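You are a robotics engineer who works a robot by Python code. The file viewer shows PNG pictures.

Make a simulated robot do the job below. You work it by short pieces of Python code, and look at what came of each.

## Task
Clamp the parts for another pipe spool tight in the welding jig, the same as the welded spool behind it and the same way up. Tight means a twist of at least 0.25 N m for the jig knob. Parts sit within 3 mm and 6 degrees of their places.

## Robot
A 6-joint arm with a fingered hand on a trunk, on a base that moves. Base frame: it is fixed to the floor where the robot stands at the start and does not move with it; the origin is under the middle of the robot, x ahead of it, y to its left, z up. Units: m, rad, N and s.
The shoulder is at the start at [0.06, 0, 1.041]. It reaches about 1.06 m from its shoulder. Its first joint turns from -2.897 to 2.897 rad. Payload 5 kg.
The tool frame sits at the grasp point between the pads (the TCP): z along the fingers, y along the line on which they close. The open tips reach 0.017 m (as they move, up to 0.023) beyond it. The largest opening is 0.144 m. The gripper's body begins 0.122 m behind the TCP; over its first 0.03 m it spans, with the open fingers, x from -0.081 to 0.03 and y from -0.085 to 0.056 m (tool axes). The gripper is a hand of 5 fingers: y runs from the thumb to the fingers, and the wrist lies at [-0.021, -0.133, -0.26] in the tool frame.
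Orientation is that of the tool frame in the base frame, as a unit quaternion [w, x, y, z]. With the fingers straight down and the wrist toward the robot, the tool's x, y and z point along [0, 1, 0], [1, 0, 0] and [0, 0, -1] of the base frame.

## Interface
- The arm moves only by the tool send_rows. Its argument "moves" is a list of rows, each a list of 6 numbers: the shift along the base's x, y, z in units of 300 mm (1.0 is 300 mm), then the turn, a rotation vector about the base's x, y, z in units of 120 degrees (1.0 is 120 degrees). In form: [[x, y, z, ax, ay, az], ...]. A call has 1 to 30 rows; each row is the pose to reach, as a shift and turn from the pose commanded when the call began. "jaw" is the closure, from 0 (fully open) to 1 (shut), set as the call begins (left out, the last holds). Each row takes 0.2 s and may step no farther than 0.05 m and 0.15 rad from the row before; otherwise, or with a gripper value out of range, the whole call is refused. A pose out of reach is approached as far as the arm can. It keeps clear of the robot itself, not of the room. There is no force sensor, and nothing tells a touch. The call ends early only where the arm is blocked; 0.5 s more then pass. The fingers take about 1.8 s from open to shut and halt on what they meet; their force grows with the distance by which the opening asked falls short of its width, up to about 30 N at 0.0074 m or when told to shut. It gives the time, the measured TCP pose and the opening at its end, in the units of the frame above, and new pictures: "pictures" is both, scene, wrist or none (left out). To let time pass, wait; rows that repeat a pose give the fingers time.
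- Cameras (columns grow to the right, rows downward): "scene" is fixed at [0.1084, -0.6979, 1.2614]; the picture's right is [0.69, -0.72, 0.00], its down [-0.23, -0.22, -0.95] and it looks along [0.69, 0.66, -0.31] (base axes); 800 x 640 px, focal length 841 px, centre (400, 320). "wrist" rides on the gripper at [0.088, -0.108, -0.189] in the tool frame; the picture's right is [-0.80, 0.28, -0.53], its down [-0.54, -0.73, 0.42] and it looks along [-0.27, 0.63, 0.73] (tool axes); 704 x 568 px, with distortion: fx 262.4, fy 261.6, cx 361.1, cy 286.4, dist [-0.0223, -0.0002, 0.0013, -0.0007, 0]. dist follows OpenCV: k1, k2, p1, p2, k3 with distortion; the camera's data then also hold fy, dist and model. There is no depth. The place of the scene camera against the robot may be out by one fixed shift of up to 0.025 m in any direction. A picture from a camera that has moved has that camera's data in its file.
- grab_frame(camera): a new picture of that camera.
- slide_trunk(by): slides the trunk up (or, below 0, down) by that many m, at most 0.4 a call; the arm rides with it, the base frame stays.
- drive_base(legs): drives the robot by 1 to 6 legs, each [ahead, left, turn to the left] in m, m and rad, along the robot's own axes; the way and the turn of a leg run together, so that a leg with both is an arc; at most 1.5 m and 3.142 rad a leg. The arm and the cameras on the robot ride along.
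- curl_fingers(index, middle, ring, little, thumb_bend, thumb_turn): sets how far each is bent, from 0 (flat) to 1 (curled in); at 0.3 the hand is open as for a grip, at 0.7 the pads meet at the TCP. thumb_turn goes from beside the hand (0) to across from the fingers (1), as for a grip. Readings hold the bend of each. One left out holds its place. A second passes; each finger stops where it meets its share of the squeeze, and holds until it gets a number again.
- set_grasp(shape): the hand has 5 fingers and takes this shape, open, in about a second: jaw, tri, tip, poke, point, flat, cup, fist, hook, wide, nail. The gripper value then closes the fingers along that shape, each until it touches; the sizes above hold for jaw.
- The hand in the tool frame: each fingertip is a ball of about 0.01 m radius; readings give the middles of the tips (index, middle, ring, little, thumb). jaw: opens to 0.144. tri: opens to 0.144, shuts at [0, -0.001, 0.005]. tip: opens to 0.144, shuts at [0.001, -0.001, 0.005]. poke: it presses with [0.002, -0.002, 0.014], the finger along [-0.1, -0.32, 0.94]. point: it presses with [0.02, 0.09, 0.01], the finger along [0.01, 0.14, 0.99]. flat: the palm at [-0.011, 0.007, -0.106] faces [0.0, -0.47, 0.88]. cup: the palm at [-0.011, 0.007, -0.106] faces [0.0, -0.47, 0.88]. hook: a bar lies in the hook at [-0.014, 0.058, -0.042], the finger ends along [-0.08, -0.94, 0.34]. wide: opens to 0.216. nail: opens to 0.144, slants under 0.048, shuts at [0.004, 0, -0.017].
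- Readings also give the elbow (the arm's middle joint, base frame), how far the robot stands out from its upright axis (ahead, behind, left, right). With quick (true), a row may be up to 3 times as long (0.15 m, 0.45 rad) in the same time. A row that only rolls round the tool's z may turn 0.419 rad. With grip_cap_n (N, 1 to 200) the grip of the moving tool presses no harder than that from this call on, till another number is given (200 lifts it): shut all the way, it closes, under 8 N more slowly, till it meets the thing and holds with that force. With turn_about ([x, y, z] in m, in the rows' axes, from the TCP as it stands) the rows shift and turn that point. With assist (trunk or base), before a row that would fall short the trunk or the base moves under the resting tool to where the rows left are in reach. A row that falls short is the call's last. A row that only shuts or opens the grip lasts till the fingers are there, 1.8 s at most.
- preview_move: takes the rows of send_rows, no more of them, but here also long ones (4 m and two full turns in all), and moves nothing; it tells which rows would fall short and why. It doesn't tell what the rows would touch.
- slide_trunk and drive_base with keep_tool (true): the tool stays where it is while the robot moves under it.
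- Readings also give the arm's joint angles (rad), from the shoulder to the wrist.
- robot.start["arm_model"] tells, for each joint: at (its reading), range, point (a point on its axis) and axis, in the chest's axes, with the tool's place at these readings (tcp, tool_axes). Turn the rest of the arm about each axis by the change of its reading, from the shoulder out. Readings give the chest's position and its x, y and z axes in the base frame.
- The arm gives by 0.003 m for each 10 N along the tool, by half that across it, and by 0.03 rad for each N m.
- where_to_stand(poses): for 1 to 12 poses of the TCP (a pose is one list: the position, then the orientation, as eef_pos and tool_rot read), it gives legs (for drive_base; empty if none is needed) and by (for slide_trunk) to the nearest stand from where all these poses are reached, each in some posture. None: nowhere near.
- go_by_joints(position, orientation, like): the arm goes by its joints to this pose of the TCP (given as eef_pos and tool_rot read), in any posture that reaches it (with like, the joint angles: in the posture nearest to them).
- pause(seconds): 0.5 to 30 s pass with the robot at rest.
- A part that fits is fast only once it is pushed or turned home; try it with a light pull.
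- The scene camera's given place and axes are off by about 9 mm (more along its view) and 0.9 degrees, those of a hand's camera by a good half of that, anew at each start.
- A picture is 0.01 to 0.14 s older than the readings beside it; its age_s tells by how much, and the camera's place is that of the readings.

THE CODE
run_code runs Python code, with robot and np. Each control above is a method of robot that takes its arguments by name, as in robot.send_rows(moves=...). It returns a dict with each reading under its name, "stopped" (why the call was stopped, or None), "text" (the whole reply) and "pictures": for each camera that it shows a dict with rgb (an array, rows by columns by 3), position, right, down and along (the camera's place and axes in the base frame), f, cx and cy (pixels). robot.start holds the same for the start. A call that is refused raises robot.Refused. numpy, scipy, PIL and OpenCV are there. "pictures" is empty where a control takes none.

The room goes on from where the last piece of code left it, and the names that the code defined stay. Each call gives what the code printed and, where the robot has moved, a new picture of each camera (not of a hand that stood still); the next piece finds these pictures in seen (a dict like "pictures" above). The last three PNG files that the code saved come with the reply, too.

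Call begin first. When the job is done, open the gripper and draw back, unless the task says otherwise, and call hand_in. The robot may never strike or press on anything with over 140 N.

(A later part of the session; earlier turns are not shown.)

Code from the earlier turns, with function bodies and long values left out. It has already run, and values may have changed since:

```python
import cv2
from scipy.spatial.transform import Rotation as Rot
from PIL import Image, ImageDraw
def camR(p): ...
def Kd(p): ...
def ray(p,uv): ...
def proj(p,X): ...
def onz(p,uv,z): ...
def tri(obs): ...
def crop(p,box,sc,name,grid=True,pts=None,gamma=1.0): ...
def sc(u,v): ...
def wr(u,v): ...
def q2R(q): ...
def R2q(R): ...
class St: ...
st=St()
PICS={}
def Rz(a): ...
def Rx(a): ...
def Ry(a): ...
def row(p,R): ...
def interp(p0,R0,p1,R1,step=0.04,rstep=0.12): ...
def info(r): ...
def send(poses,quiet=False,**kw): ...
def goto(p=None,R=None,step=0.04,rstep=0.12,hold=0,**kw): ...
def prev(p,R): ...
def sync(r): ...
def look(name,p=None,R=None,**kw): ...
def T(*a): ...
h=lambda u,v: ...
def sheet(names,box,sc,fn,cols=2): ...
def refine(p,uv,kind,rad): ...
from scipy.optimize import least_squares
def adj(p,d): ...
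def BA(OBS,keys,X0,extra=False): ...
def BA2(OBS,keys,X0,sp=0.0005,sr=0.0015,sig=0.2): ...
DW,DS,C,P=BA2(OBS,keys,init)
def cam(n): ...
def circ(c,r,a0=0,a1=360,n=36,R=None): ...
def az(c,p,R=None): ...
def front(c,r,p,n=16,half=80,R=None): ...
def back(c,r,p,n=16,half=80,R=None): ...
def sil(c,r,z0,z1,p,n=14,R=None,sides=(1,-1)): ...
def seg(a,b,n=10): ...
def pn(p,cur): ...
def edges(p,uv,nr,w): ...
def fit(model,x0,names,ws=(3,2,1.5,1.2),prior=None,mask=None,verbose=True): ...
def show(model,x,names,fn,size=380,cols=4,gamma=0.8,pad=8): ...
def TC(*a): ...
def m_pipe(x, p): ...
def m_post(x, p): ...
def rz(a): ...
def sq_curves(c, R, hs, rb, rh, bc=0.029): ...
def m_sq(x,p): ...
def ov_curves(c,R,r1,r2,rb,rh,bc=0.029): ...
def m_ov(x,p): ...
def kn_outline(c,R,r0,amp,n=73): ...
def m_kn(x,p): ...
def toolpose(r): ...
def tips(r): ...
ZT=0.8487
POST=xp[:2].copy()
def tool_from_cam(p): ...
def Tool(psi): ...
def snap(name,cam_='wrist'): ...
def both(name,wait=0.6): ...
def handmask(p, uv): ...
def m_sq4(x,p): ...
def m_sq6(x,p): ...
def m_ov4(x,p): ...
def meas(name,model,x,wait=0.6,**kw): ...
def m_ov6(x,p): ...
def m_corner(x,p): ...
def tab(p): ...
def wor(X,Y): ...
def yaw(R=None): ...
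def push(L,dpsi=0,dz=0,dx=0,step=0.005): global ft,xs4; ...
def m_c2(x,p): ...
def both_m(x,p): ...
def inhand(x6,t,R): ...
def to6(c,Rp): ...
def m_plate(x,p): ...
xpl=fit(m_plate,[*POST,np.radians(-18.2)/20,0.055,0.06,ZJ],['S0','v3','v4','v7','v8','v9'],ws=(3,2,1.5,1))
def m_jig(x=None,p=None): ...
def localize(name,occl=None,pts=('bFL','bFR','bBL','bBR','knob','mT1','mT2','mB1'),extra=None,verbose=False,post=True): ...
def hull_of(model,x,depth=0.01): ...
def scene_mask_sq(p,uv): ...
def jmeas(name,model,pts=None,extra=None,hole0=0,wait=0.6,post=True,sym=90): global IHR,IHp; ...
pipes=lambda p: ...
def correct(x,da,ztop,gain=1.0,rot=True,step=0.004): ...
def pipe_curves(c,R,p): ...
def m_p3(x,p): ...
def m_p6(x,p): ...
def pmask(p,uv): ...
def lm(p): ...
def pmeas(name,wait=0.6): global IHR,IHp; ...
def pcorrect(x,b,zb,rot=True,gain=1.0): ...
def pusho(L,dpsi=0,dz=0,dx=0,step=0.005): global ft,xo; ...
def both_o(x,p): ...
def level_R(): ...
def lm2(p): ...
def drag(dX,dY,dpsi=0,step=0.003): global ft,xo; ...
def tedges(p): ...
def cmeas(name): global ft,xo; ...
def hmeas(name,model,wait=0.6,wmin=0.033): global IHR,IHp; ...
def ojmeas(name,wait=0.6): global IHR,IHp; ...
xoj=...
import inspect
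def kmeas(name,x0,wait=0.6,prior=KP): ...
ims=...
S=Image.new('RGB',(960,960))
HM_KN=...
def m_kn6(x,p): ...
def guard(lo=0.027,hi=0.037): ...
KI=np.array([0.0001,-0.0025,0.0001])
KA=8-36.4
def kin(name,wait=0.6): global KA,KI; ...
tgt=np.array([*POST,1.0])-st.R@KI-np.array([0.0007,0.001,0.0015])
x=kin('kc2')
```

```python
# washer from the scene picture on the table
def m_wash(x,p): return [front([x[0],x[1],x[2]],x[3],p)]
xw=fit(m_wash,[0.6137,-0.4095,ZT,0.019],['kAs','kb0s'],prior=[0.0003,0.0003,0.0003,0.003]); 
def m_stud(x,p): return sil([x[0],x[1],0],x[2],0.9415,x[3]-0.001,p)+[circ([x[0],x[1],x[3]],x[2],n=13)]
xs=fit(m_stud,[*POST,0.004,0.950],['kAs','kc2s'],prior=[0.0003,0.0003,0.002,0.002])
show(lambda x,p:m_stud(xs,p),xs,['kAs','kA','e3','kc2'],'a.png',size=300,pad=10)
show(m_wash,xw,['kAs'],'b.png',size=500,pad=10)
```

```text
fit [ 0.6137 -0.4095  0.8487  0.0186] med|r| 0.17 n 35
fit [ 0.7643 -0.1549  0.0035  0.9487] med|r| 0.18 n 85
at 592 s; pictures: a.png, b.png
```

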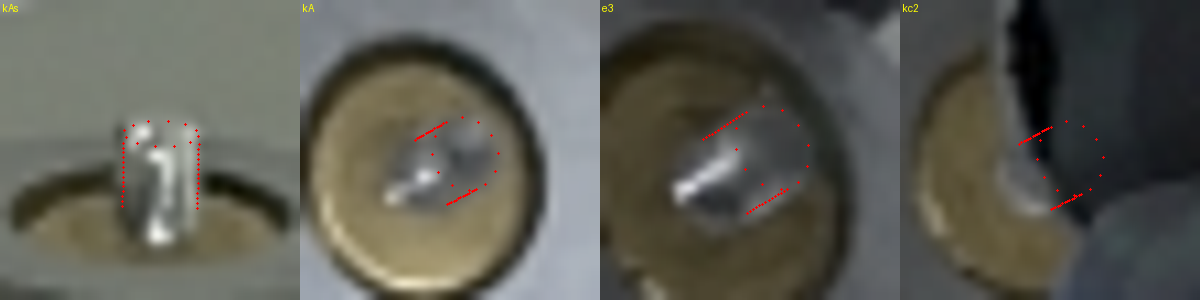

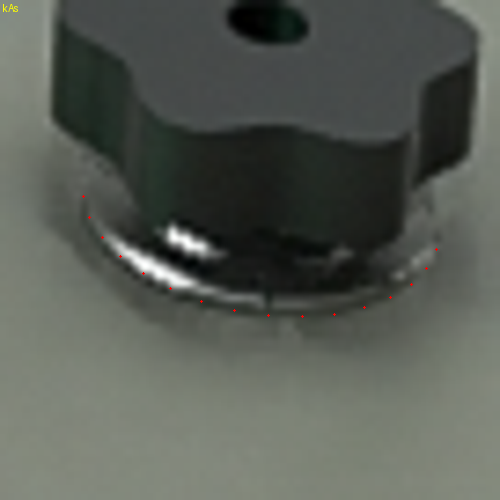

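```python
xstud=xs.copy()
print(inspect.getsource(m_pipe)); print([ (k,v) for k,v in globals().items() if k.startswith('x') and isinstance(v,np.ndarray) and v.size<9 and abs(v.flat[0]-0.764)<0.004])
```

```text
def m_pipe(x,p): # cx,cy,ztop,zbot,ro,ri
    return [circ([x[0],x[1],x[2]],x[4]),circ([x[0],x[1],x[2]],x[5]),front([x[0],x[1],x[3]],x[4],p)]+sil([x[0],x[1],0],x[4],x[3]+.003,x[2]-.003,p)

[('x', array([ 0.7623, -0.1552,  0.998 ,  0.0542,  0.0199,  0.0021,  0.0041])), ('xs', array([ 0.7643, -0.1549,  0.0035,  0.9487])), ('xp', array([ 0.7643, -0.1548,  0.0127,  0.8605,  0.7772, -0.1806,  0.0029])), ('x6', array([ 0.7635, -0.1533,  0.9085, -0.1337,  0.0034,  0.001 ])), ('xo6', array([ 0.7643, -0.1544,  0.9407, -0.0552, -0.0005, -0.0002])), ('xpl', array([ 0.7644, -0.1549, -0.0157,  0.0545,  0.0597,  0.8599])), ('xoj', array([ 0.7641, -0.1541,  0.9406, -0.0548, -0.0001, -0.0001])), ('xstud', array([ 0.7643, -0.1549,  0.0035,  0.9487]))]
at 592 s; pictures: none, as the robot has not moved
```

```python
def lm3(p): return m_ov6(xoj,p)
KH=0.0226
def knR(x): return Rot.from_rotvec([x[4]*20,x[5]*20,0]).as_matrix()@rz(x[3]*20)
def m_kn6(x,p):
    Rp=knR(x); c=np.array(x[:3])
    o=[kn_outline(c,Rp,0.0199,0.0021),circ(c,0.0040,n=17,R=Rp)]
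    if p is not None and p['f']>500: o.append(front(c-Rp[:,2]*KH,0.0186,p,R=Rp,half=85,n=24))
    return o
def smask(p,uv):
    if p['f']<500: return handmask(p,uv)
    r=st.last; m=np.ones(len(uv)); t=np.array(r['eef_pos']); R=q2R(r['tool_rot'])
    dk=np.linalg.norm(t-p['position'])
    for i in (0,1,4):
        tp=t+R@np.array(r['fingertips'][i])
        if np.linalg.norm(tp-p['position'])<dk+0.004:
            for dz in (-0.006,0,0.008,0.016):
                c=proj(p,tp+[0,0,dz]); m*=np.linalg.norm(uv-c,axis=1)>0.0125*p['f']/dk
    return m
def kalign(name,wait=0.6,pic=True):
    x=kin(name,wait)
    t,R=tool_from_cam(cam(name))
    H=np.r_[kn_outline(x[:3],np.eye(3),0.023,0),kn_outline(x[:3]-[0,0,KH],np.eye(3),0.021,0)]
    localize(name,occl=H,pts=('bFL','bFR','bBL','bBR'),extra=lm3,verbose=True,post=False)
    t,R=tool_from_cam(cam(name))
    x0=np.r_[t+R@KI,np.radians(KA+yaw(R))/20,0,0]
    x6=fit(m_kn6,x0,[name,name+'s'],mask=smask,prior=[0.003,0.003,0.003,0.005,0.003,0.003],verbose=False)
    Rp=knR(x6); b=x6[:3]-Rp[:,2]*KH
    print('    top-post mm',((x6[:2]-POST)*1000).round(2),'bottom-post',((b[:2]-POST)*1000).round(2),'top z %.4f bottom z %.4f'%(x6[2],b[2]),'tilt',np.degrees(x6[4:]*20).round(1),'ang %.1f'%np.degrees(x6[3]*20),'tool-cmd',((t-st.p)*1000).round(1))
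    if pic: show(lambda x,p:m_kn6(x,p)+m_stud(xstud,p),x6,[name,name+'s'],'a.png',size=600,pad=25,gamma=0.6)
    return x6,b
x6,b=kalign('kd0')
goto(st.p+np.r_[np.array(POST)-b[:2],0.956-b[2]],step=0.008); guard()
x6,b=kalign('kd1')
```

```text
kd0 cmd [ 0.7633 -0.1539  0.9988] cam-cmd mm [-1.   0.8 -0.3] [ 0.16 -0.11  0.21] eef-cmd [ 1.   0.4 -0.8] w 0.0315 tips [[12.0, 24.2, 4.4], [-12.5, 24.0, 4.5], [-0.1, -28.2, 3.5]]
    knob [ 0.7624 -0.1552  0.9979] in tool [ 0.  -2.1  0.6] ang-yaw -28.1
   loc [-0.76 -0.1  -0.67] [-0.03  0.02 -0.12] [('bFL', [0.3, -0.3]), ('bFR', [-0.0, -0.0]), ('bBR', [0.2, -0.1])]
    top-post mm [-3.07 -1.78] bottom-post [-3.11 -1.51] top z 0.9992 bottom z 0.9766 tilt [0.7 0.1] ang 62.5 tool-cmd [-1.6  0.2 -0.1]
t=593.4 pos [ 0.7681 -0.1488  0.9803] err mm [1.6 3.6 2.1] rot err deg [-0.   -0.    0.23] w 0.0315 stop None
kd1 cmd [ 0.7665 -0.1524  0.9782] cam-cmd mm [2.5 3.3 2.3] [ 0.11 -0.09  0.13] eef-cmd [1.8 3.6 2.2] w 0.0315 tips [[12.0, 24.2, 4.4], [-12.5, 24.0, 4.5], [-0.1, -28.2, 3.5]]
    knob [ 0.769  -0.151   0.9797] in tool [-0.  -1.9  0.7] ang-yaw -28.3
   loc [11.92 -0.59  0.65] [-0.07 -2.42  0.54] [('bFL', [0.7, -0.0]), ('bFR', [0.0, -0.0]), ('bBR', [-0.6, -0.3])]
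    top-post mm [6.86 6.56] bottom-post [6.69 6.72] top z 0.9778 bottom z 0.9552 tilt [0.4 0.4] ang 61.9 tool-cmd [3.8 4.3 3.2]
at 594 s; pictures: scene, wrist, a.png
```

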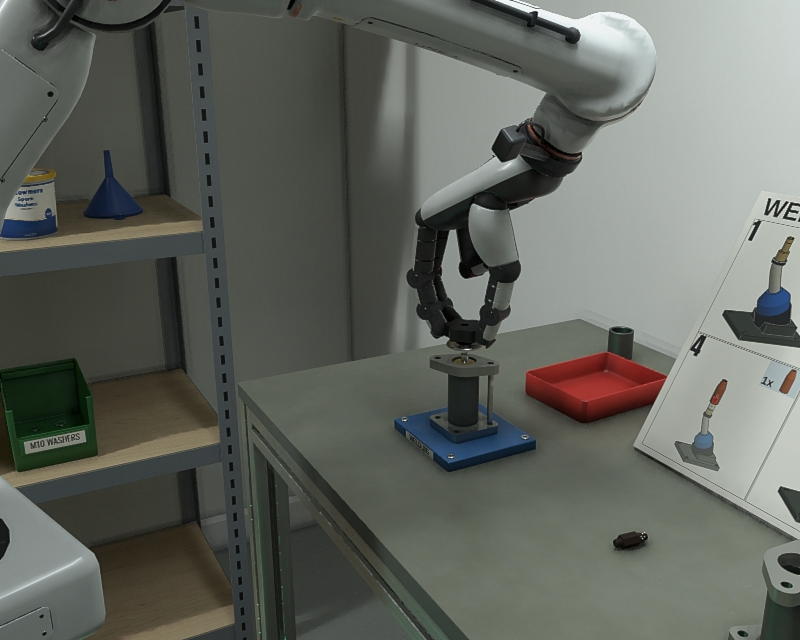

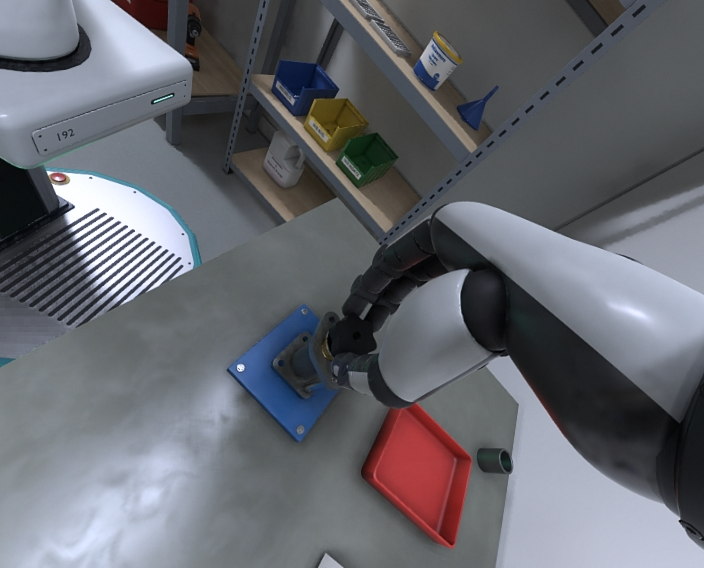

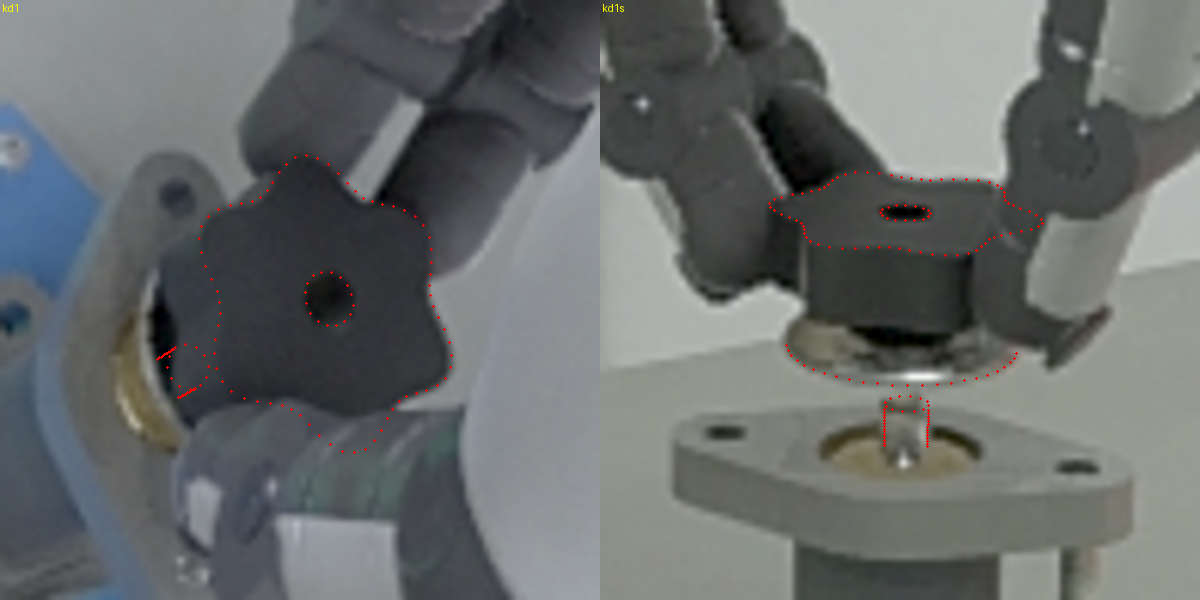

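```python
def loc2(name,occl=None,verbose=True):
    C.pop(name,None); p0=cam(name); d=np.zeros(6); scene=p0['f']>500
    def vis(uv):
        m=handmask(p0,uv)
        for o in (occl or []):
            hull=cv2.convexHull(proj(p0,o).astype(np.float32))
            m=m*np.array([cv2.pointPolygonTest(hull,(float(u),float(v)),True)<-2.5 for u,v in uv])
        return m
    ovh=np.concatenate(m_ov6(xoj,p0)); ovh=np.r_[ovh,ovh-[0,0,0.01]]
    ovH=cv2.convexHull(proj(p0,np.r_[ovh,circ([*POST,0.87],0.017)]).astype(np.float32))
    def vis2(uv): return vis(uv)*np.array([cv2.pointPolygonTest(ovH,(float(u),float(v)),True)<-2.5 for u,v in uv])
    cA=m_ov6(xoj,p0); cB=m_plate(xpl,p0)
    XA=np.concatenate(cA); XB=np.concatenate(cB)
    PO=[]
    for k in ('bFL','bFR','bBL','bBR'):
        X=P[k]; dep=(X-p0['position'])@p0['along']; uv=proj(p0,X)
        if scene or not vis2(uv[None])[0]: continue
        q=refine(p0,uv,'bolt',0.0045*p0['f']/dep)
        if q is not None and np.all(np.isfinite(q)) and np.abs(q-uv).max()<3: PO.append((k,X,q))
    sg=np.r_[[0.0015]*3,[0.0008]*3]
    for w in (3,2,1.5,1.2,1.2):
        p=adj(p0,d); T=[]
        for cs,vf,ww in ((cA,vis,1.0),(cB,vis2,0.4)):
            l=[pn(p,c) for c in cs]; uv=np.concatenate([a for a,_ in l]); nr=np.concatenate([b for _,b in l])
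            e,wt=edges(p,uv,nr,w); T.append((np.concatenate(cs),e,nr,wt*vf(uv)*ww))
        def dat(y):
            q=adj(p0,y); return np.concatenate([((proj(q,X)-e)*nr).sum(1)*wt for X,e,nr,wt in T]+[(proj(q,X)-u_)*1.0 for _,X,u_ in PO])
        for it in range(3):
            r_=dat(d); W=1/np.sqrt(1+(r_/(0.25*w))**2)
            d=least_squares(lambda y:np.r_[dat(y)*W,y/sg*0.5],d,x_scale=0.001).x
    C[name]=adj(p0,d); r_=dat(d)
    if verbose: print('   loc',name,(d[:3]*1000).round(2),np.degrees(d[3:]).round(2),'med',np.median(np.abs(r_[r_!=0])).round(2),'nA',(T[0][3]>0).sum(),[(k,(proj(C[name],X)-q).round(1).tolist()) for k,X,q in PO])
def kfit(name,pic=True):
    C.pop(name,None); t,R=tool_from_cam(cam(name)); c=t+R@KI
    H=np.r_[kn_outline(c,np.eye(3),0.023,0),kn_outline(c-[0,0,KH],np.eye(3),0.020,0)]
    tp=[np.concatenate([circ(t+R@np.array(st.last['fingertips'][i])+[0,0,dz],0.012,n=9) for dz in(-0.013,0.02)]) for i in (0,1,4)]
    loc2(name,[H]+tp); loc2(name+'s',[H]+tp)
    t,R=tool_from_cam(cam(name))
    x0=np.r_[t+R@KI,np.radians(KA+yaw(R))/20,0,0]
    x6=fit(m_kn6,x0,[name,name+'s'],mask=smask,prior=[0.003,0.003,0.003,0.005,0.002,0.002],verbose=False)
    Rp=knR(x6); b=x6[:3]-Rp[:,2]*KH
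    print('    top-post mm',((x6[:2]-POST)*1000).round(2),'bottom-post',((b[:2]-POST)*1000).round(2),'top z %.4f bottom z %.4f'%(x6[2],b[2]),'tilt',np.degrees(x6[4:]*20).round(1),'ang %.1f'%np.degrees(x6[3]*20),'tool-cmd',((t-st.p)*1000).round(1),'in tool',(R.T@(x6[:3]-t)*1000).round(1))
    if pic: show(lambda x,p:m_kn6(x,p)+m_stud(xstud,p)+m_ov6(xoj,p),x6,[name,name+'s'],'a.png',size=600,pad=8,gamma=0.6)
    return x6,b
def kalign(name,wait=0.6,pic=True):
    kin(name,wait); return kfit(name,pic)
x6,b=kfit('kd0',False)
x6,b=kfit('kd1')
```

```text
loc kd0 [-0.65  0.12 -0.59] [-0.01 -0.   -0.01] med 0.1 nA 61 [('bFL', [0.4, -0.2]), ('bFR', [0.1, 0.2]), ('bBR', [0.4, 0.1])]
   loc kd0s [0.09 0.07 0.42] [0. 0. 0.] med 0.09 nA 127 []
    top-post mm [-3.06 -1.9 ] bottom-post [-3.16 -1.6 ] top z 0.9992 bottom z 0.9766 tilt [0.8 0.2] ang 62.5 tool-cmd [-4.7 -1.4 20.3] in tool [ 0.6 -2.9 -0.7]
   loc kd1 [-0.25 -0.66  0.08] [ 0.01 -0.01  0.  ] med 0.11 nA 27 [('bFL', [-1.8, 0.0]), ('bFR', [-2.5, 0.7]), ('bBR', [-2.2, 0.8])]
   loc kd1s [0.09 0.06 0.32] [0. 0. 0.] med 0.1 nA 128 []
    top-post mm [4.5  4.94] bottom-post [4.49 5.01] top z 0.9788 bottom z 0.9562 tilt [0.2 0. ] ang 61.6 tool-cmd [1.9 3.8 2.4] in tool [-0.4 -1.3  1.7]
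at 594 s; pictures: a.png
```

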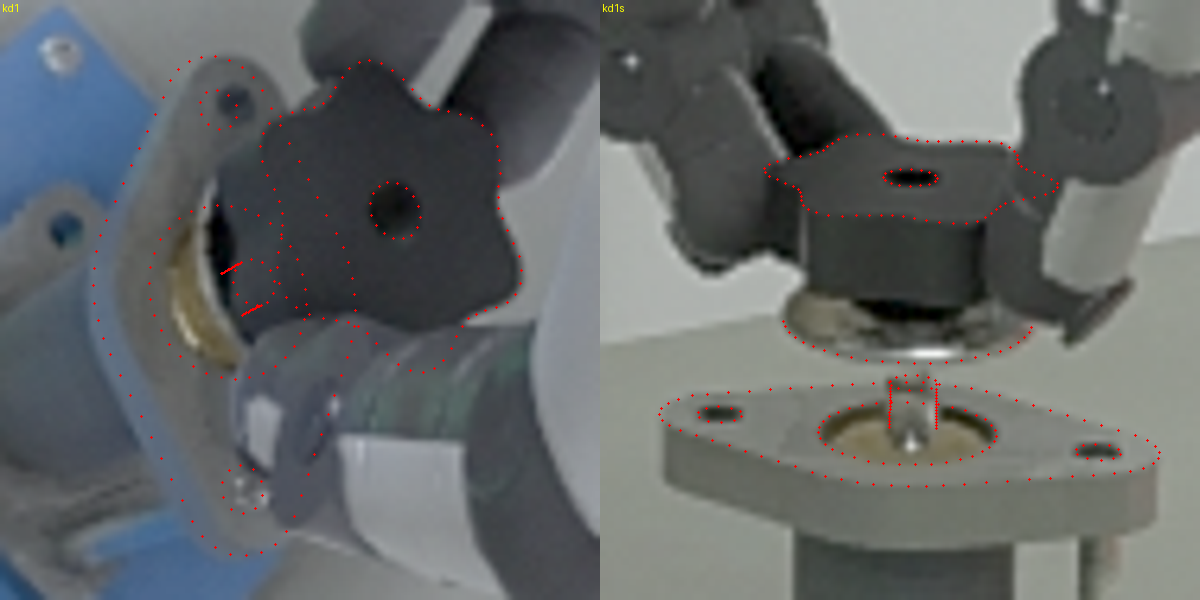

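```python
src=inspect.getsource(loc2).replace("np.abs(q-uv).max()<3","np.abs(q-uv).max()<4.5").replace("    for w in (3,2,1.5,1.2,1.2):","""    if PO: d=least_squares(lambda y:np.r_[np.concatenate([proj(adj(p0,y),X)-u_ for _,X,u_ in PO])*2,y/sg*0.5],d,x_scale=0.001).x
    for w in (2,1.5,1.2,1.2):""")
exec(src); LOC2SRC=src
x6,b=kfit('kd1')
```

```text
loc kd1 [-2.96 -0.37 -0.84] [-0.   -0.01 -0.01] med 0.1 nA 49 [('bFL', [0.4, -0.3]), ('bFR', [0.4, 0.1]), ('bBR', [0.5, 0.0])]
   loc kd1s [0.09 0.06 0.32] [0. 0. 0.] med 0.1 nA 128 []
    top-post mm [1.33 1.85] bottom-post [1.18 1.89] top z 0.9802 bottom z 0.9576 tilt [0.1 0.4] ang 61.9 tool-cmd [-0.3  2.2  1.4] in tool [ 0.6 -2.8 -0.6]
at 594 s; pictures: a.png
```

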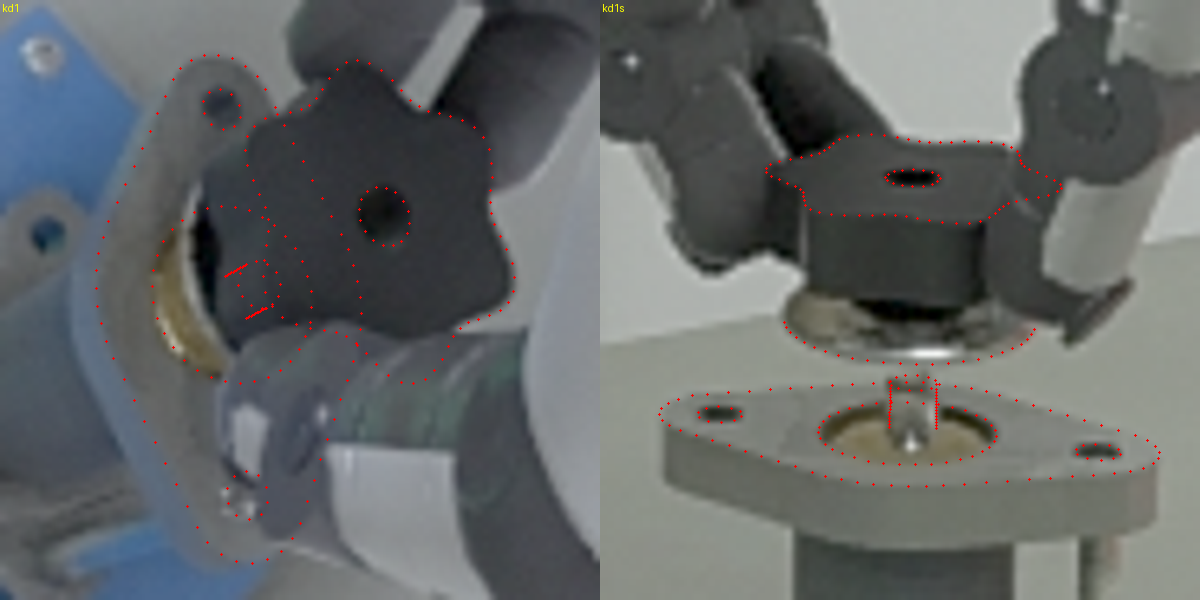

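```python
goto(st.p+np.r_[np.array(POST)-b[:2],0.953-b[2]],step=0.004); guard()
x6,b=kalign('kd2')
for i in range(3):
    e=np.array(POST)-b[:2]
    if np.linalg.norm(e)<0.0005: break
    assert np.linalg.norm(e)<0.004
    goto(st.p+np.r_[e*0.8,0.952-b[2]],step=0.004); guard()
    x6,b=kalign('kd%d'%(3+i))
```

```text
t=594.7 pos [ 0.7644 -0.1511  0.9762] err mm [-0.9  3.2  2.6] rot err deg [ 0.11 -0.11  0.23] w 0.0315 stop None
kd2 cmd [ 0.7653 -0.1543  0.9736] cam-cmd mm [0.6 2.  1. ] [ 0.25 -0.15  0.27] eef-cmd [-0.7  3.2  2.5] w 0.0315 tips [[12.0, 24.2, 4.4], [-12.5, 24.0, 4.5], [-0.1, -28.2, 3.5]]
    knob [ 0.7661 -0.1541  0.9736] in tool [-0.2 -1.8  0.9] ang-yaw -28.1
   loc kd2 [-1.53 -1.01 -0.83] [-0.   -0.   -0.01] med 0.09 nA 25 [('bFL', [0.4, -0.1]), ('bFR', [0.1, -0.1]), ('bBR', [0.5, 0.1])]
   loc kd2s [0.06 0.04 0.3 ] [0. 0. 0.] med 0.1 nA 98 []
    top-post mm [-1.07 -0.93] bottom-post [-1.28 -0.77] top z 0.9759 bottom z 0.9533 tilt [0.4 0.5] ang 62.5 tool-cmd [-1.4  1.7  1.2] in tool [ 0.7 -3.2 -1.2]
t=595.8 pos [ 0.7667 -0.1507  0.9737] err mm [0.4 3.  1.5] rot err deg [ 0.11 -0.    0.23] w 0.0315 stop None
kd3 cmd [ 0.7663 -0.1537  0.9722] cam-cmd mm [-0.5  1.8  0.4] [ 0.2  -0.15  0.21] eef-cmd [0.4 3.  1.6] w 0.0315 tips [[12.0, 24.2, 4.4], [-12.5, 24.0, 4.5], [-0.1, -28.2, 3.5]]
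    knob [ 0.766  -0.1537  0.9717] in tool [-0.2 -1.9  0.9] ang-yaw -28.0
   loc kd3 [-0.69 -0.69 -0.64] [-0.    0.   -0.01] med 0.09 nA 25 [('bFL', [0.5, -0.2]), ('bFR', [0.2, -0.1]), ('bBR', [0.6, 0.1])]
   loc kd3s [0.06 0.05 0.38] [ 0.  0. -0.] med 0.09 nA 90 []
    top-post mm [-0.31 -0.36] bottom-post [-0.47 -0.06] top z 0.9741 bottom z 0.9515 tilt [0.8 0.4] ang 62.6 tool-cmd [-1.6  1.7  0.8] in tool [ 0.8 -3.2 -1.2]
at 596 s; pictures: scene, wrist, a.png
```

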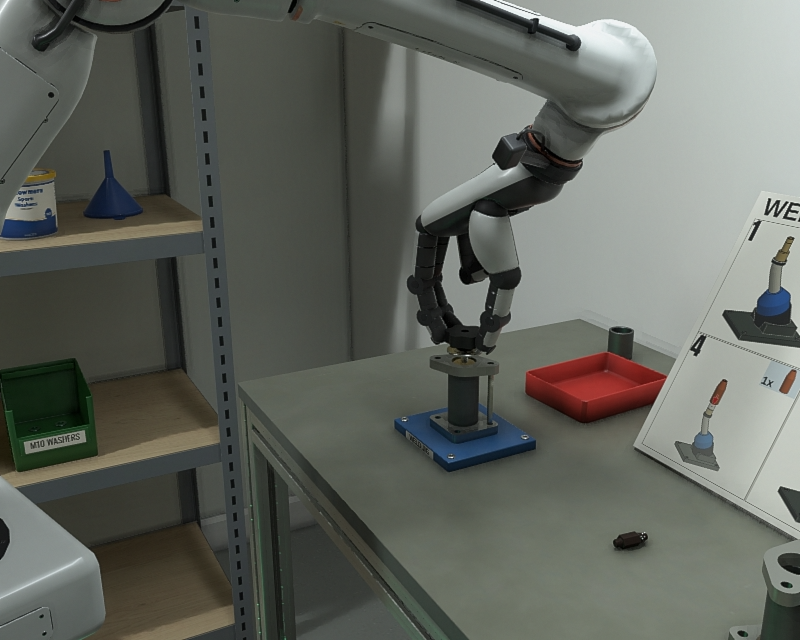

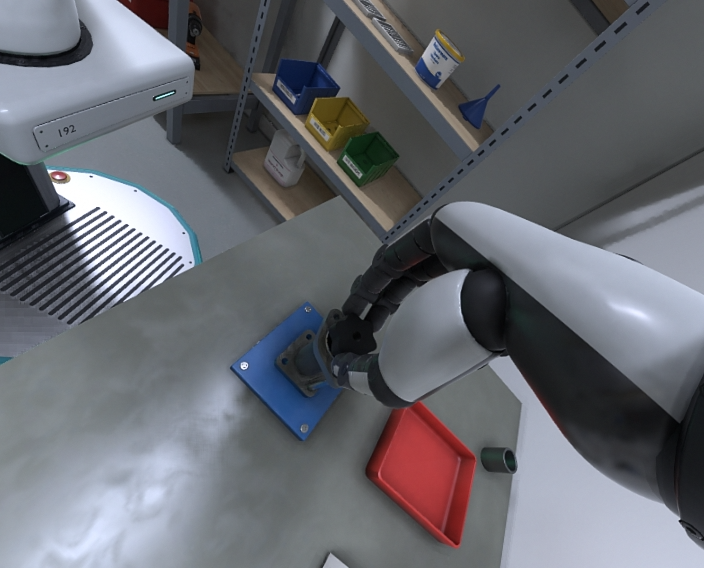

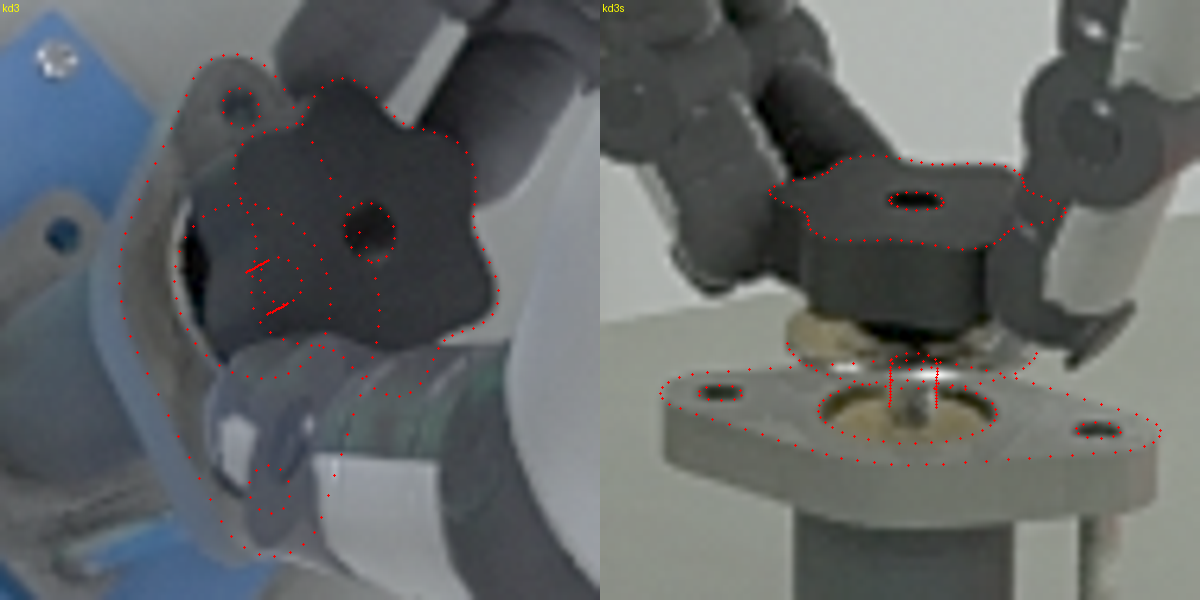

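```python
goto(st.p+[0.0004,0.0002,-0.0015]); guard()
x6,b=kalign('ke0')
for i in range(1,3):
    goto(st.p+[0,0,-0.0015]); guard()
    x6,b=kalign('ke%d'%i)
```

```text
t=596.9 pos [ 0.7676 -0.15    0.973 ] err mm [0.9 3.5 2.3] rot err deg [ 0.11 -0.    0.23] w 0.0315 stop None
ke0 cmd [ 0.7667 -0.1535  0.9707] cam-cmd mm [0.3 2.5 1.4] [ 0.11 -0.07  0.15] eef-cmd [0.9 3.5 2.3] w 0.0315 tips [[13.0, 23.7, 4.6], [-12.5, 24.0, 4.5], [-0.1, -28.2, 3.5]]
    knob [ 0.7671 -0.1528  0.9712] in tool [-0.  -1.9  0.9] ang-yaw -28.1
   loc ke0 [-1.74 -0.42 -0.4 ] [-0.   -0.   -0.01] med 0.1 nA 24 [('bFL', [0.5, -0.3]), ('bFR', [0.2, 0.1]), ('bBR', [0.7, 0.0])]
   loc ke0s [0.07 0.06 0.38] [0. 0. 0.] med 0.09 nA 90 []
    top-post mm [ 0.16 -0.11] bottom-post [0.03 0.11] top z 0.9731 bottom z 0.9505 tilt [0.5 0.3] ang 62.5 tool-cmd [-1.4  2.1  0.9] in tool [ 0.9 -3.5 -1.5]
t=598.0 pos [ 0.768  -0.1519  0.9713] err mm [1.3 1.6 2.1] rot err deg [ 0.11 -0.    0.23] w 0.0317 stop None
ke1 cmd [ 0.7667 -0.1535  0.9692] cam-cmd mm [0.3 1.9 2.7] [ 0.19 -0.02  0.22] eef-cmd [1.2 1.6 2.2] w 0.0317 tips [[12.7, 24.9, 6.5], [-12.8, 24.4, 6.3], [0.5, -28.1, 3.4]]
    knob [ 0.7665 -0.1529  0.9711] in tool [ 0.5 -1.3  0.8] ang-yaw -28.2
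   loc ke1 [-1.97  0.72  0.01] [-0.    0.   -0.01] med 0.09 nA 22 [('bFL', [0.6, -0.4]), ('bFR', [0.4, 0.0]), ('bBR', [0.7, 0.0])]
   loc ke1s [0.11 0.05 0.38] [0. 0. 0.] med 0.09 nA 84 []
    top-post mm [ 0.01 -0.53] bottom-post [ 0.24 -0.87] top z 0.9720 bottom z 0.9494 tilt [-0.9 -0.6] ang 61.7 tool-cmd [-0.9  0.8  1.3] in tool [ 1.5 -2.6 -1.5]
t=599.1 pos [ 0.7672 -0.1528  0.9713] err mm [0.5 0.7 3.6] rot err deg [ 0.11 -0.    0.23] w 0.0317 stop None
ke2 cmd [ 0.7667 -0.1535  0.9677] cam-cmd mm [0.8 1.2 1. ] [ 0.19 -0.08  0.2 ] eef-cmd [0.5 0.7 3.6] w 0.0317 tips [[12.7, 24.9, 6.5], [-12.8, 24.4, 6.3], [1.1, -27.1, 4.1]]
    knob [ 0.7669 -0.1534  0.9679] in tool [ 0.6 -1.1  0.8] ang-yaw -28.2
   loc ke2 [-1.53 -0.62 -0.68] [-0.   -0.   -0.01] med 0.1 nA 22 [('bFL', [0.4, -0.4]), ('bFR', [0.2, -0.2]), ('bBR', [0.7, 0.2])]
   loc ke2s [0.08 0.04 0.44] [0. 0. 0.] med 0.09 nA 66 []
    top-post mm [-0.56 -1.06] bottom-post [-0.29 -1.45] top z 0.9712 bottom z 0.9486 tilt [-1.  -0.7] ang 62.0 tool-cmd [-0.9  0.8  0.9] in tool [ 2.1 -3.2 -2.6]
at 600 s; pictures: scene, wrist, a.png
```

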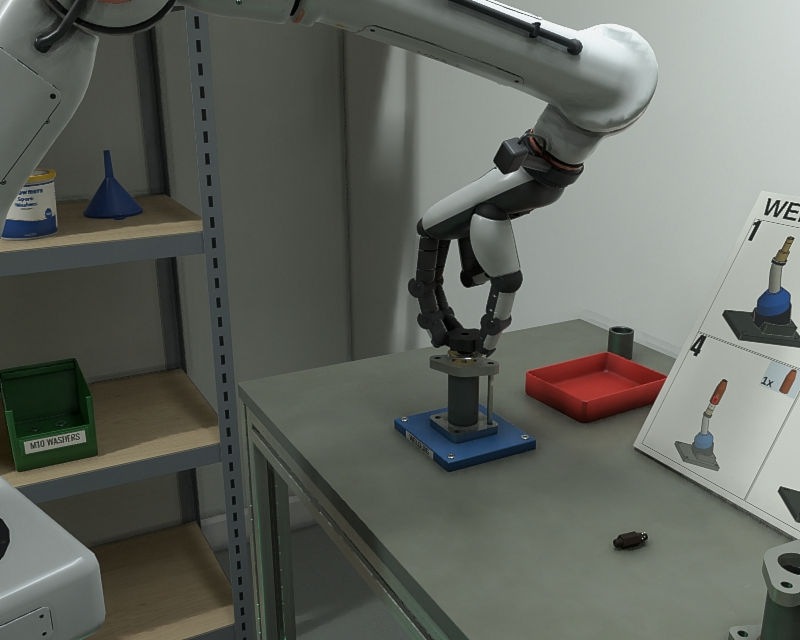

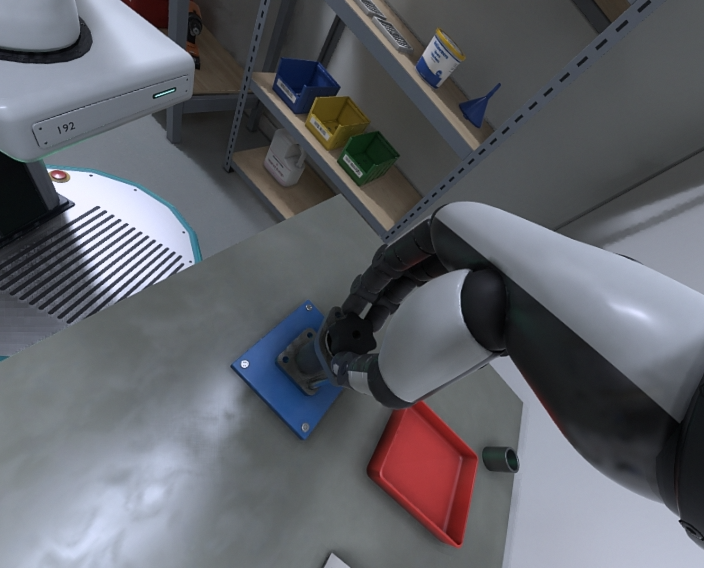

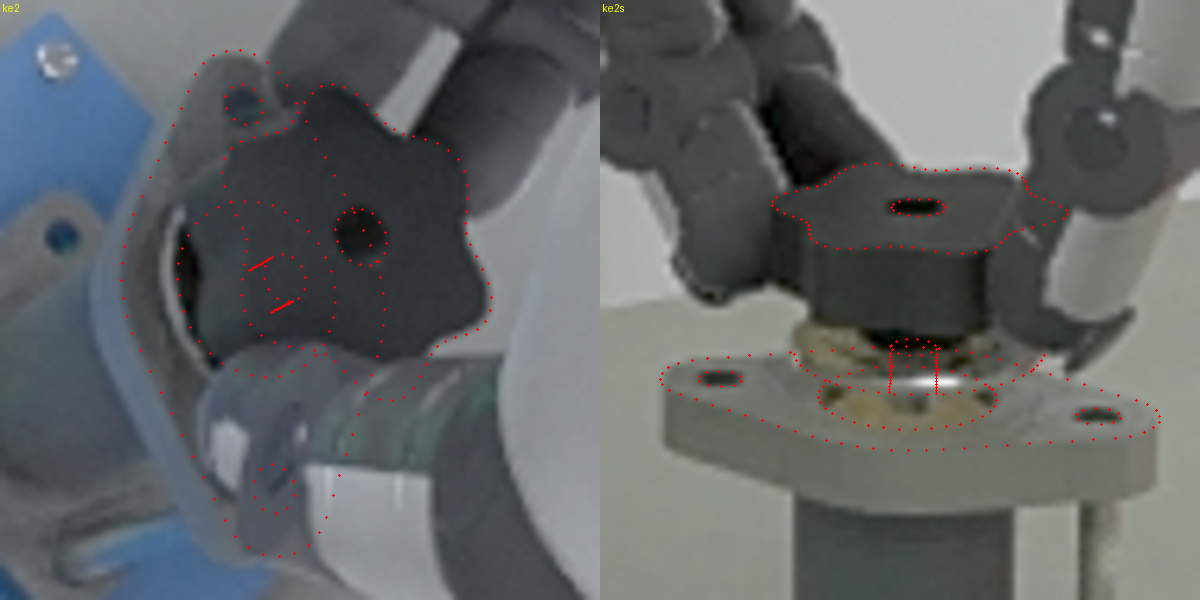

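```python
def shift(n0,n1,box,init=(0,0)):
    g=lambda n: cv2.GaussianBlur(PICS[n]['rgb'].astype(np.float32).mean(2),(0,0),0.7)
    A=g(n0);B=g(n1); x0,y0,x1,y1=box; X,Y=np.meshgrid(np.arange(x0,x1,dtype=np.float32),np.arange(y0,y1,dtype=np.float32)); a=A[y0:y1,x0:x1]
    from scipy.ndimage import map_coordinates as mc
    def f(s):
        b=mc(B,[Y+s[1],X+s[0]],order=1); return ((b-b.mean())/b.std()-(a-a.mean())/a.std()).ravel()
    best=min(((np.sum(f((i+init[0],j+init[1]))**2),i+init[0],j+init[1]) for i in range(-3,4) for j in range(-4,5)))
    return least_squares(f,np.array(best[1:],float)+0.1,diff_step=None,x_scale=1.0).x
ns=['kd2s','kd3s','ke0s','ke1s','ke2s']
for a_,b_ in zip(ns,ns[1:]):
    print(b_,'hand',shift(a_,b_,(415,170,520,240)).round(2),'knob',shift(a_,b_,(452,322,477,340)).round(2),'thumb',shift(a_,b_,(482,305,508,345)).round(2),'index',shift(a_,b_,(414,300,440,342)).round(2),'oval',shift(a_,b_,(428,364,500,400)).round(2))
ims=[crop(cam(n),(425,315,505,380),6,None,gamma=0.6) for n in ns[1:]]
S=Image.new('RGB',(960,780))
for i,im in enumerate(ims): S.paste(im,((i%2)*480,(i//2)*390))
S.save('a.png')
```

```text
kd3s hand [0.06 1.53] knob [0.23 1.29] thumb [0.08 1.2 ] index [0.14 1.12] oval [-0.   -0.02]
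ke0s hand [0.06 1.01] knob [-0.17  0.76] thumb [-0.01  0.8 ] index [0.03 0.93] oval [-0.   -0.01]
ke1s hand [1.1  1.24] knob [0.6 1. ] thumb [0.75 1.03] index [0.54 1.21] oval [ 0.01 -0.  ]
ke2s hand [0.   1.21] knob [-0.01  1.11] thumb [-0.06  1.08] index [-0.04  1.1 ] oval [0.   0.01]
at 600 s; pictures: a.png
```

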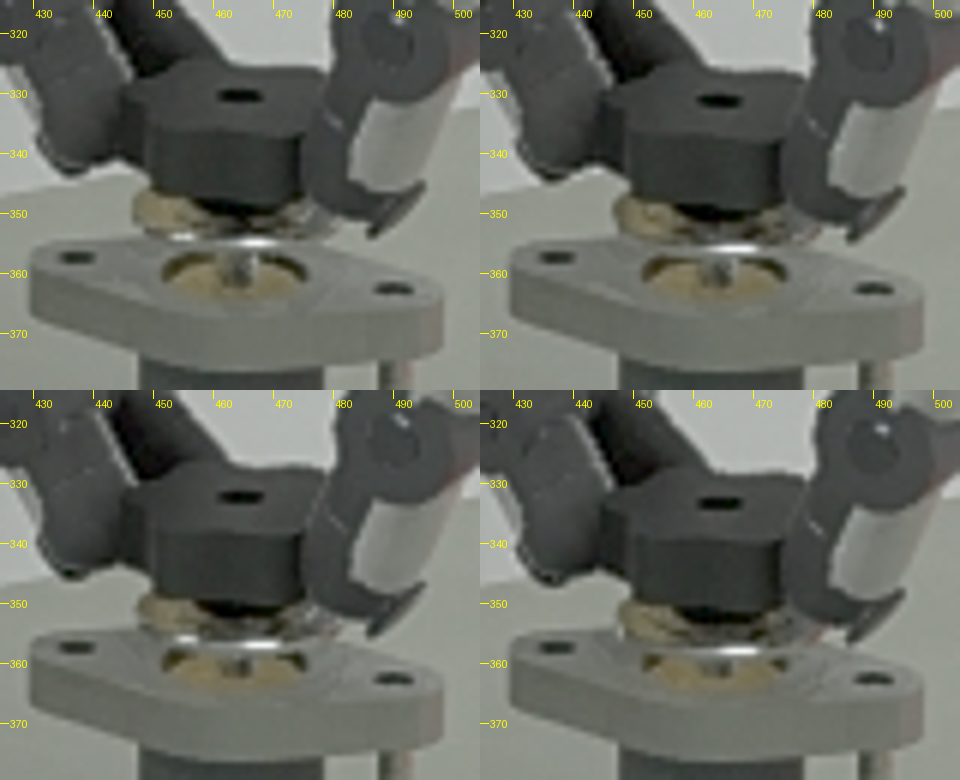

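```python
def cmp(a_,b_): print('   px shift hand',shift(a_,b_,(415,170,520,240)).round(2),'knob',shift(a_,b_,(452,325,477,345)).round(2),'thumb',shift(a_,b_,(482,305,508,345)).round(2),'index',shift(a_,b_,(414,300,440,342)).round(2),'oval',shift(a_,b_,(428,366,500,400)).round(2))
goto(st.p+[0.0002,0.0009,-0.0012]); guard()
x6,b=kalign('ke3'); cmp('ke2s','ke3s')
goto(st.p+[0,0,-0.0012]); guard()
x6,b=kalign('ke4'); cmp('ke3s','ke4s')
```

```text
t=600.2 pos [ 0.7684 -0.1514  0.9702] err mm [1.5 1.2 3.7] rot err deg [-0.   -0.11  0.23] w 0.0317 stop None
ke3 cmd [ 0.7669 -0.1526  0.9665] cam-cmd mm [ 0.1 -0.   1.7] [ 0.14 -0.06  0.19] eef-cmd [1.5 1.2 3.9] w 0.0317 tips [[13.3, 24.1, 5.5], [-13.1, 24.4, 4.7], [0.8, -27.7, 3.6]]
    knob [ 0.7664 -0.1542  0.9675] in tool [ 0.6 -1.6  0.7] ang-yaw -28.2
   loc ke3 [-1.21 -1.19  0.42] [ 0.    0.   -0.01] med 0.1 nA 21 [('bFL', [0.5, -0.5]), ('bFR', [0.2, -0.1]), ('bBR', [0.7, 0.0])]
   loc ke3s [0.09 0.01 0.41] [0. 0. 0.] med 0.08 nA 60 []
    top-post mm [-0.65 -0.26] bottom-post [-0.46 -0.74] top z 0.9700 bottom z 0.9474 tilt [-1.2 -0.5] ang 61.7 tool-cmd [-1.4  0.8  1.3] in tool [ 1.9 -3.2 -2.2]
   px shift hand [-0.97  1.05] knob [-0.55  0.91] thumb [-0.69  0.86] index [-0.41  0.83] oval [-0.  0.]
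t=601.2 pos [ 0.7676 -0.1509  0.9686] err mm [0.7 1.7 3.3] rot err deg [ 0.11 -0.    0.23] w 0.0317 stop None
ke4 cmd [ 0.7669 -0.1526  0.9653] cam-cmd mm [0.2 1.7 3.1] [ 0.22 -0.12  0.14] eef-cmd [0.7 1.8 3.3] w 0.0317 tips [[13.3, 24.1, 5.5], [-13.0, 23.0, 5.2], [0.8, -27.7, 3.6]]
    knob [ 0.7663 -0.153   0.9678] in tool [ 0.8 -2.1  0.6] ang-yaw -28.5
   loc ke4 [-2.34  0.27 -0.25] [-0.   -0.   -0.01] med 0.09 nA 21 [('bFL', [0.4, -0.4]), ('bFR', [0.1, 0.0]), ('bBR', [0.5, -0.1])]
   loc ke4s [0.1  0.06 0.42] [0. 0. 0.] med 0.1 nA 72 []
    top-post mm [-0.7  -0.45] bottom-post [-0.61 -0.62] top z 0.9688 bottom z 0.9462 tilt [-0.4 -0.2] ang 61.0 tool-cmd [-1.5  0.6  1.9] in tool [ 1.8 -3.3 -1.6]
   px shift hand [0.24 1.32] knob [0.61 1.34] thumb [0.25 1.24] index [0.27 1.01] oval [0.01 0.02]
at 602 s; pictures: scene, wrist, a.png
```

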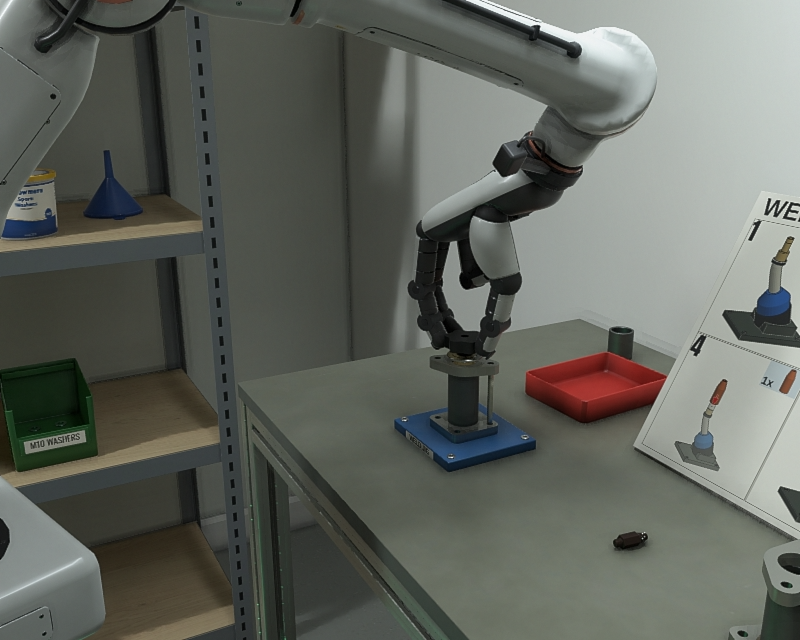

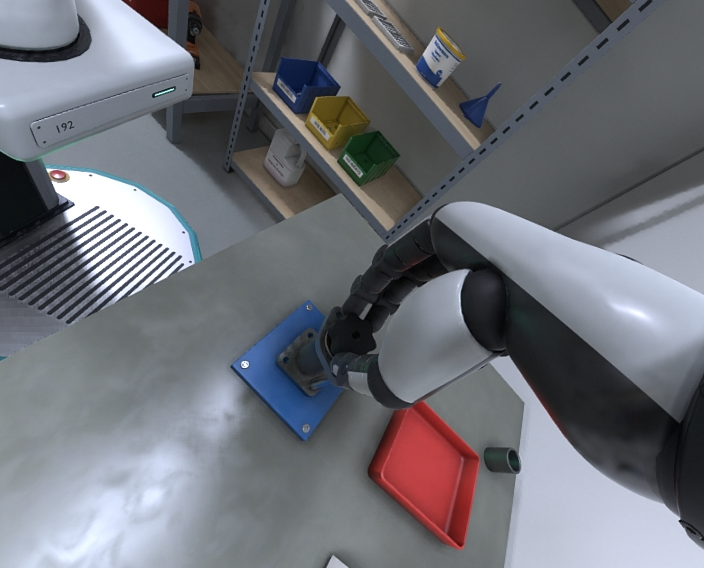

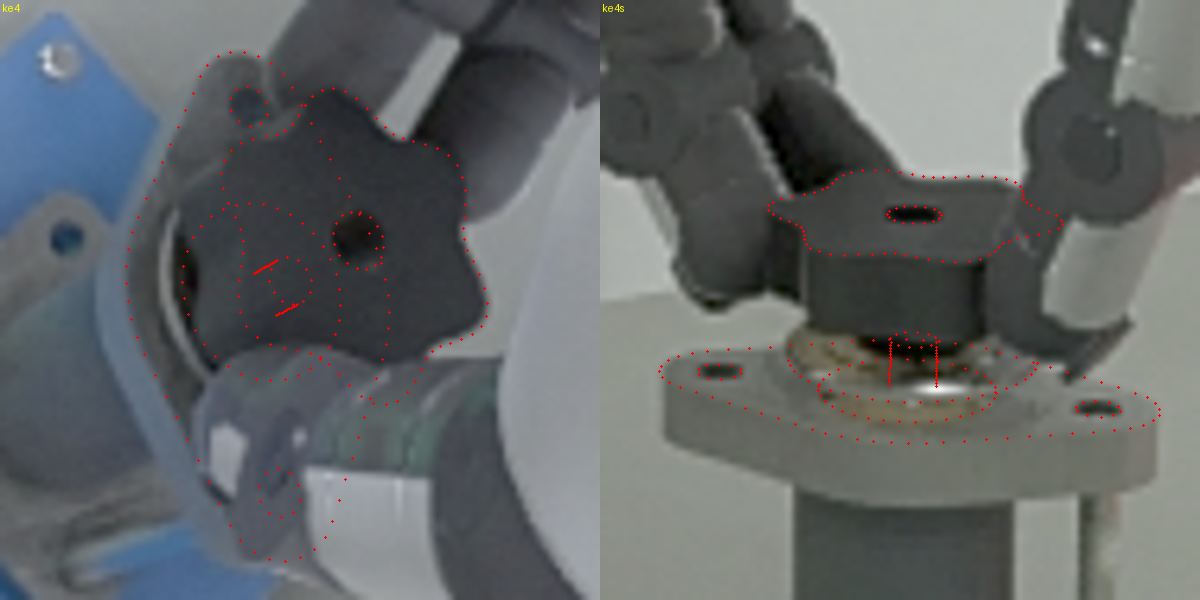

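```python
last='ke4s'
for i in range(5,8):
    goto(st.p+[0,0,-0.0012]); guard()
    n='ke%d'%i; x6,b=kalign(n); cmp(last,n+'s')
    s_=shift(last,n+'s',(452,325,477,345)); last=n+'s'
    if s_[1]<0.5: print('stopped following'); break
```

```text
t=602.2 pos [ 0.7672 -0.1507  0.9684] err mm [0.3 1.9 4.3] rot err deg [ 0.11 -0.11  0.23] w 0.0318 stop None
ke5 cmd [ 0.7669 -0.1526  0.9641] cam-cmd mm [0.3 1.2 3.5] [ 0.21 -0.12  0.14] eef-cmd [0.2 1.4 3.3] w 0.032 tips [[12.2, 24.1, 4.5], [-12.7, 24.4, 5.1], [-0.6, -28.5, 3.3]]
    knob [ 0.7673 -0.1533  0.9669] in tool [-0.1 -1.9  0.7] ang-yaw -27.5
   loc ke5 [-2.46 -0.64 -0.32] [ 0.   -0.   -0.01] med 0.09 nA 21 [('bFL', [0.5, -0.4]), ('bFR', [0.2, -0.1]), ('bBR', [0.6, 0.1])]
   loc ke5s [0.08 0.06 0.41] [0. 0. 0.] med 0.1 nA 66 []
    top-post mm [-0.62 -0.56] bottom-post [-0.58 -0.65] top z 0.9687 bottom z 0.9461 tilt [-0.2 -0.1] ang 62.4 tool-cmd [-2.1  0.8  2.6] in tool [ 1.1 -3.5 -1.9]
   px shift hand [-0.68  0.39] knob [-0.67 -0.  ] thumb [-0.1  0.2] index [-0.28  0.46] oval [-0. -0.]
stopped following
at 603 s; pictures: scene, wrist, a.png
```

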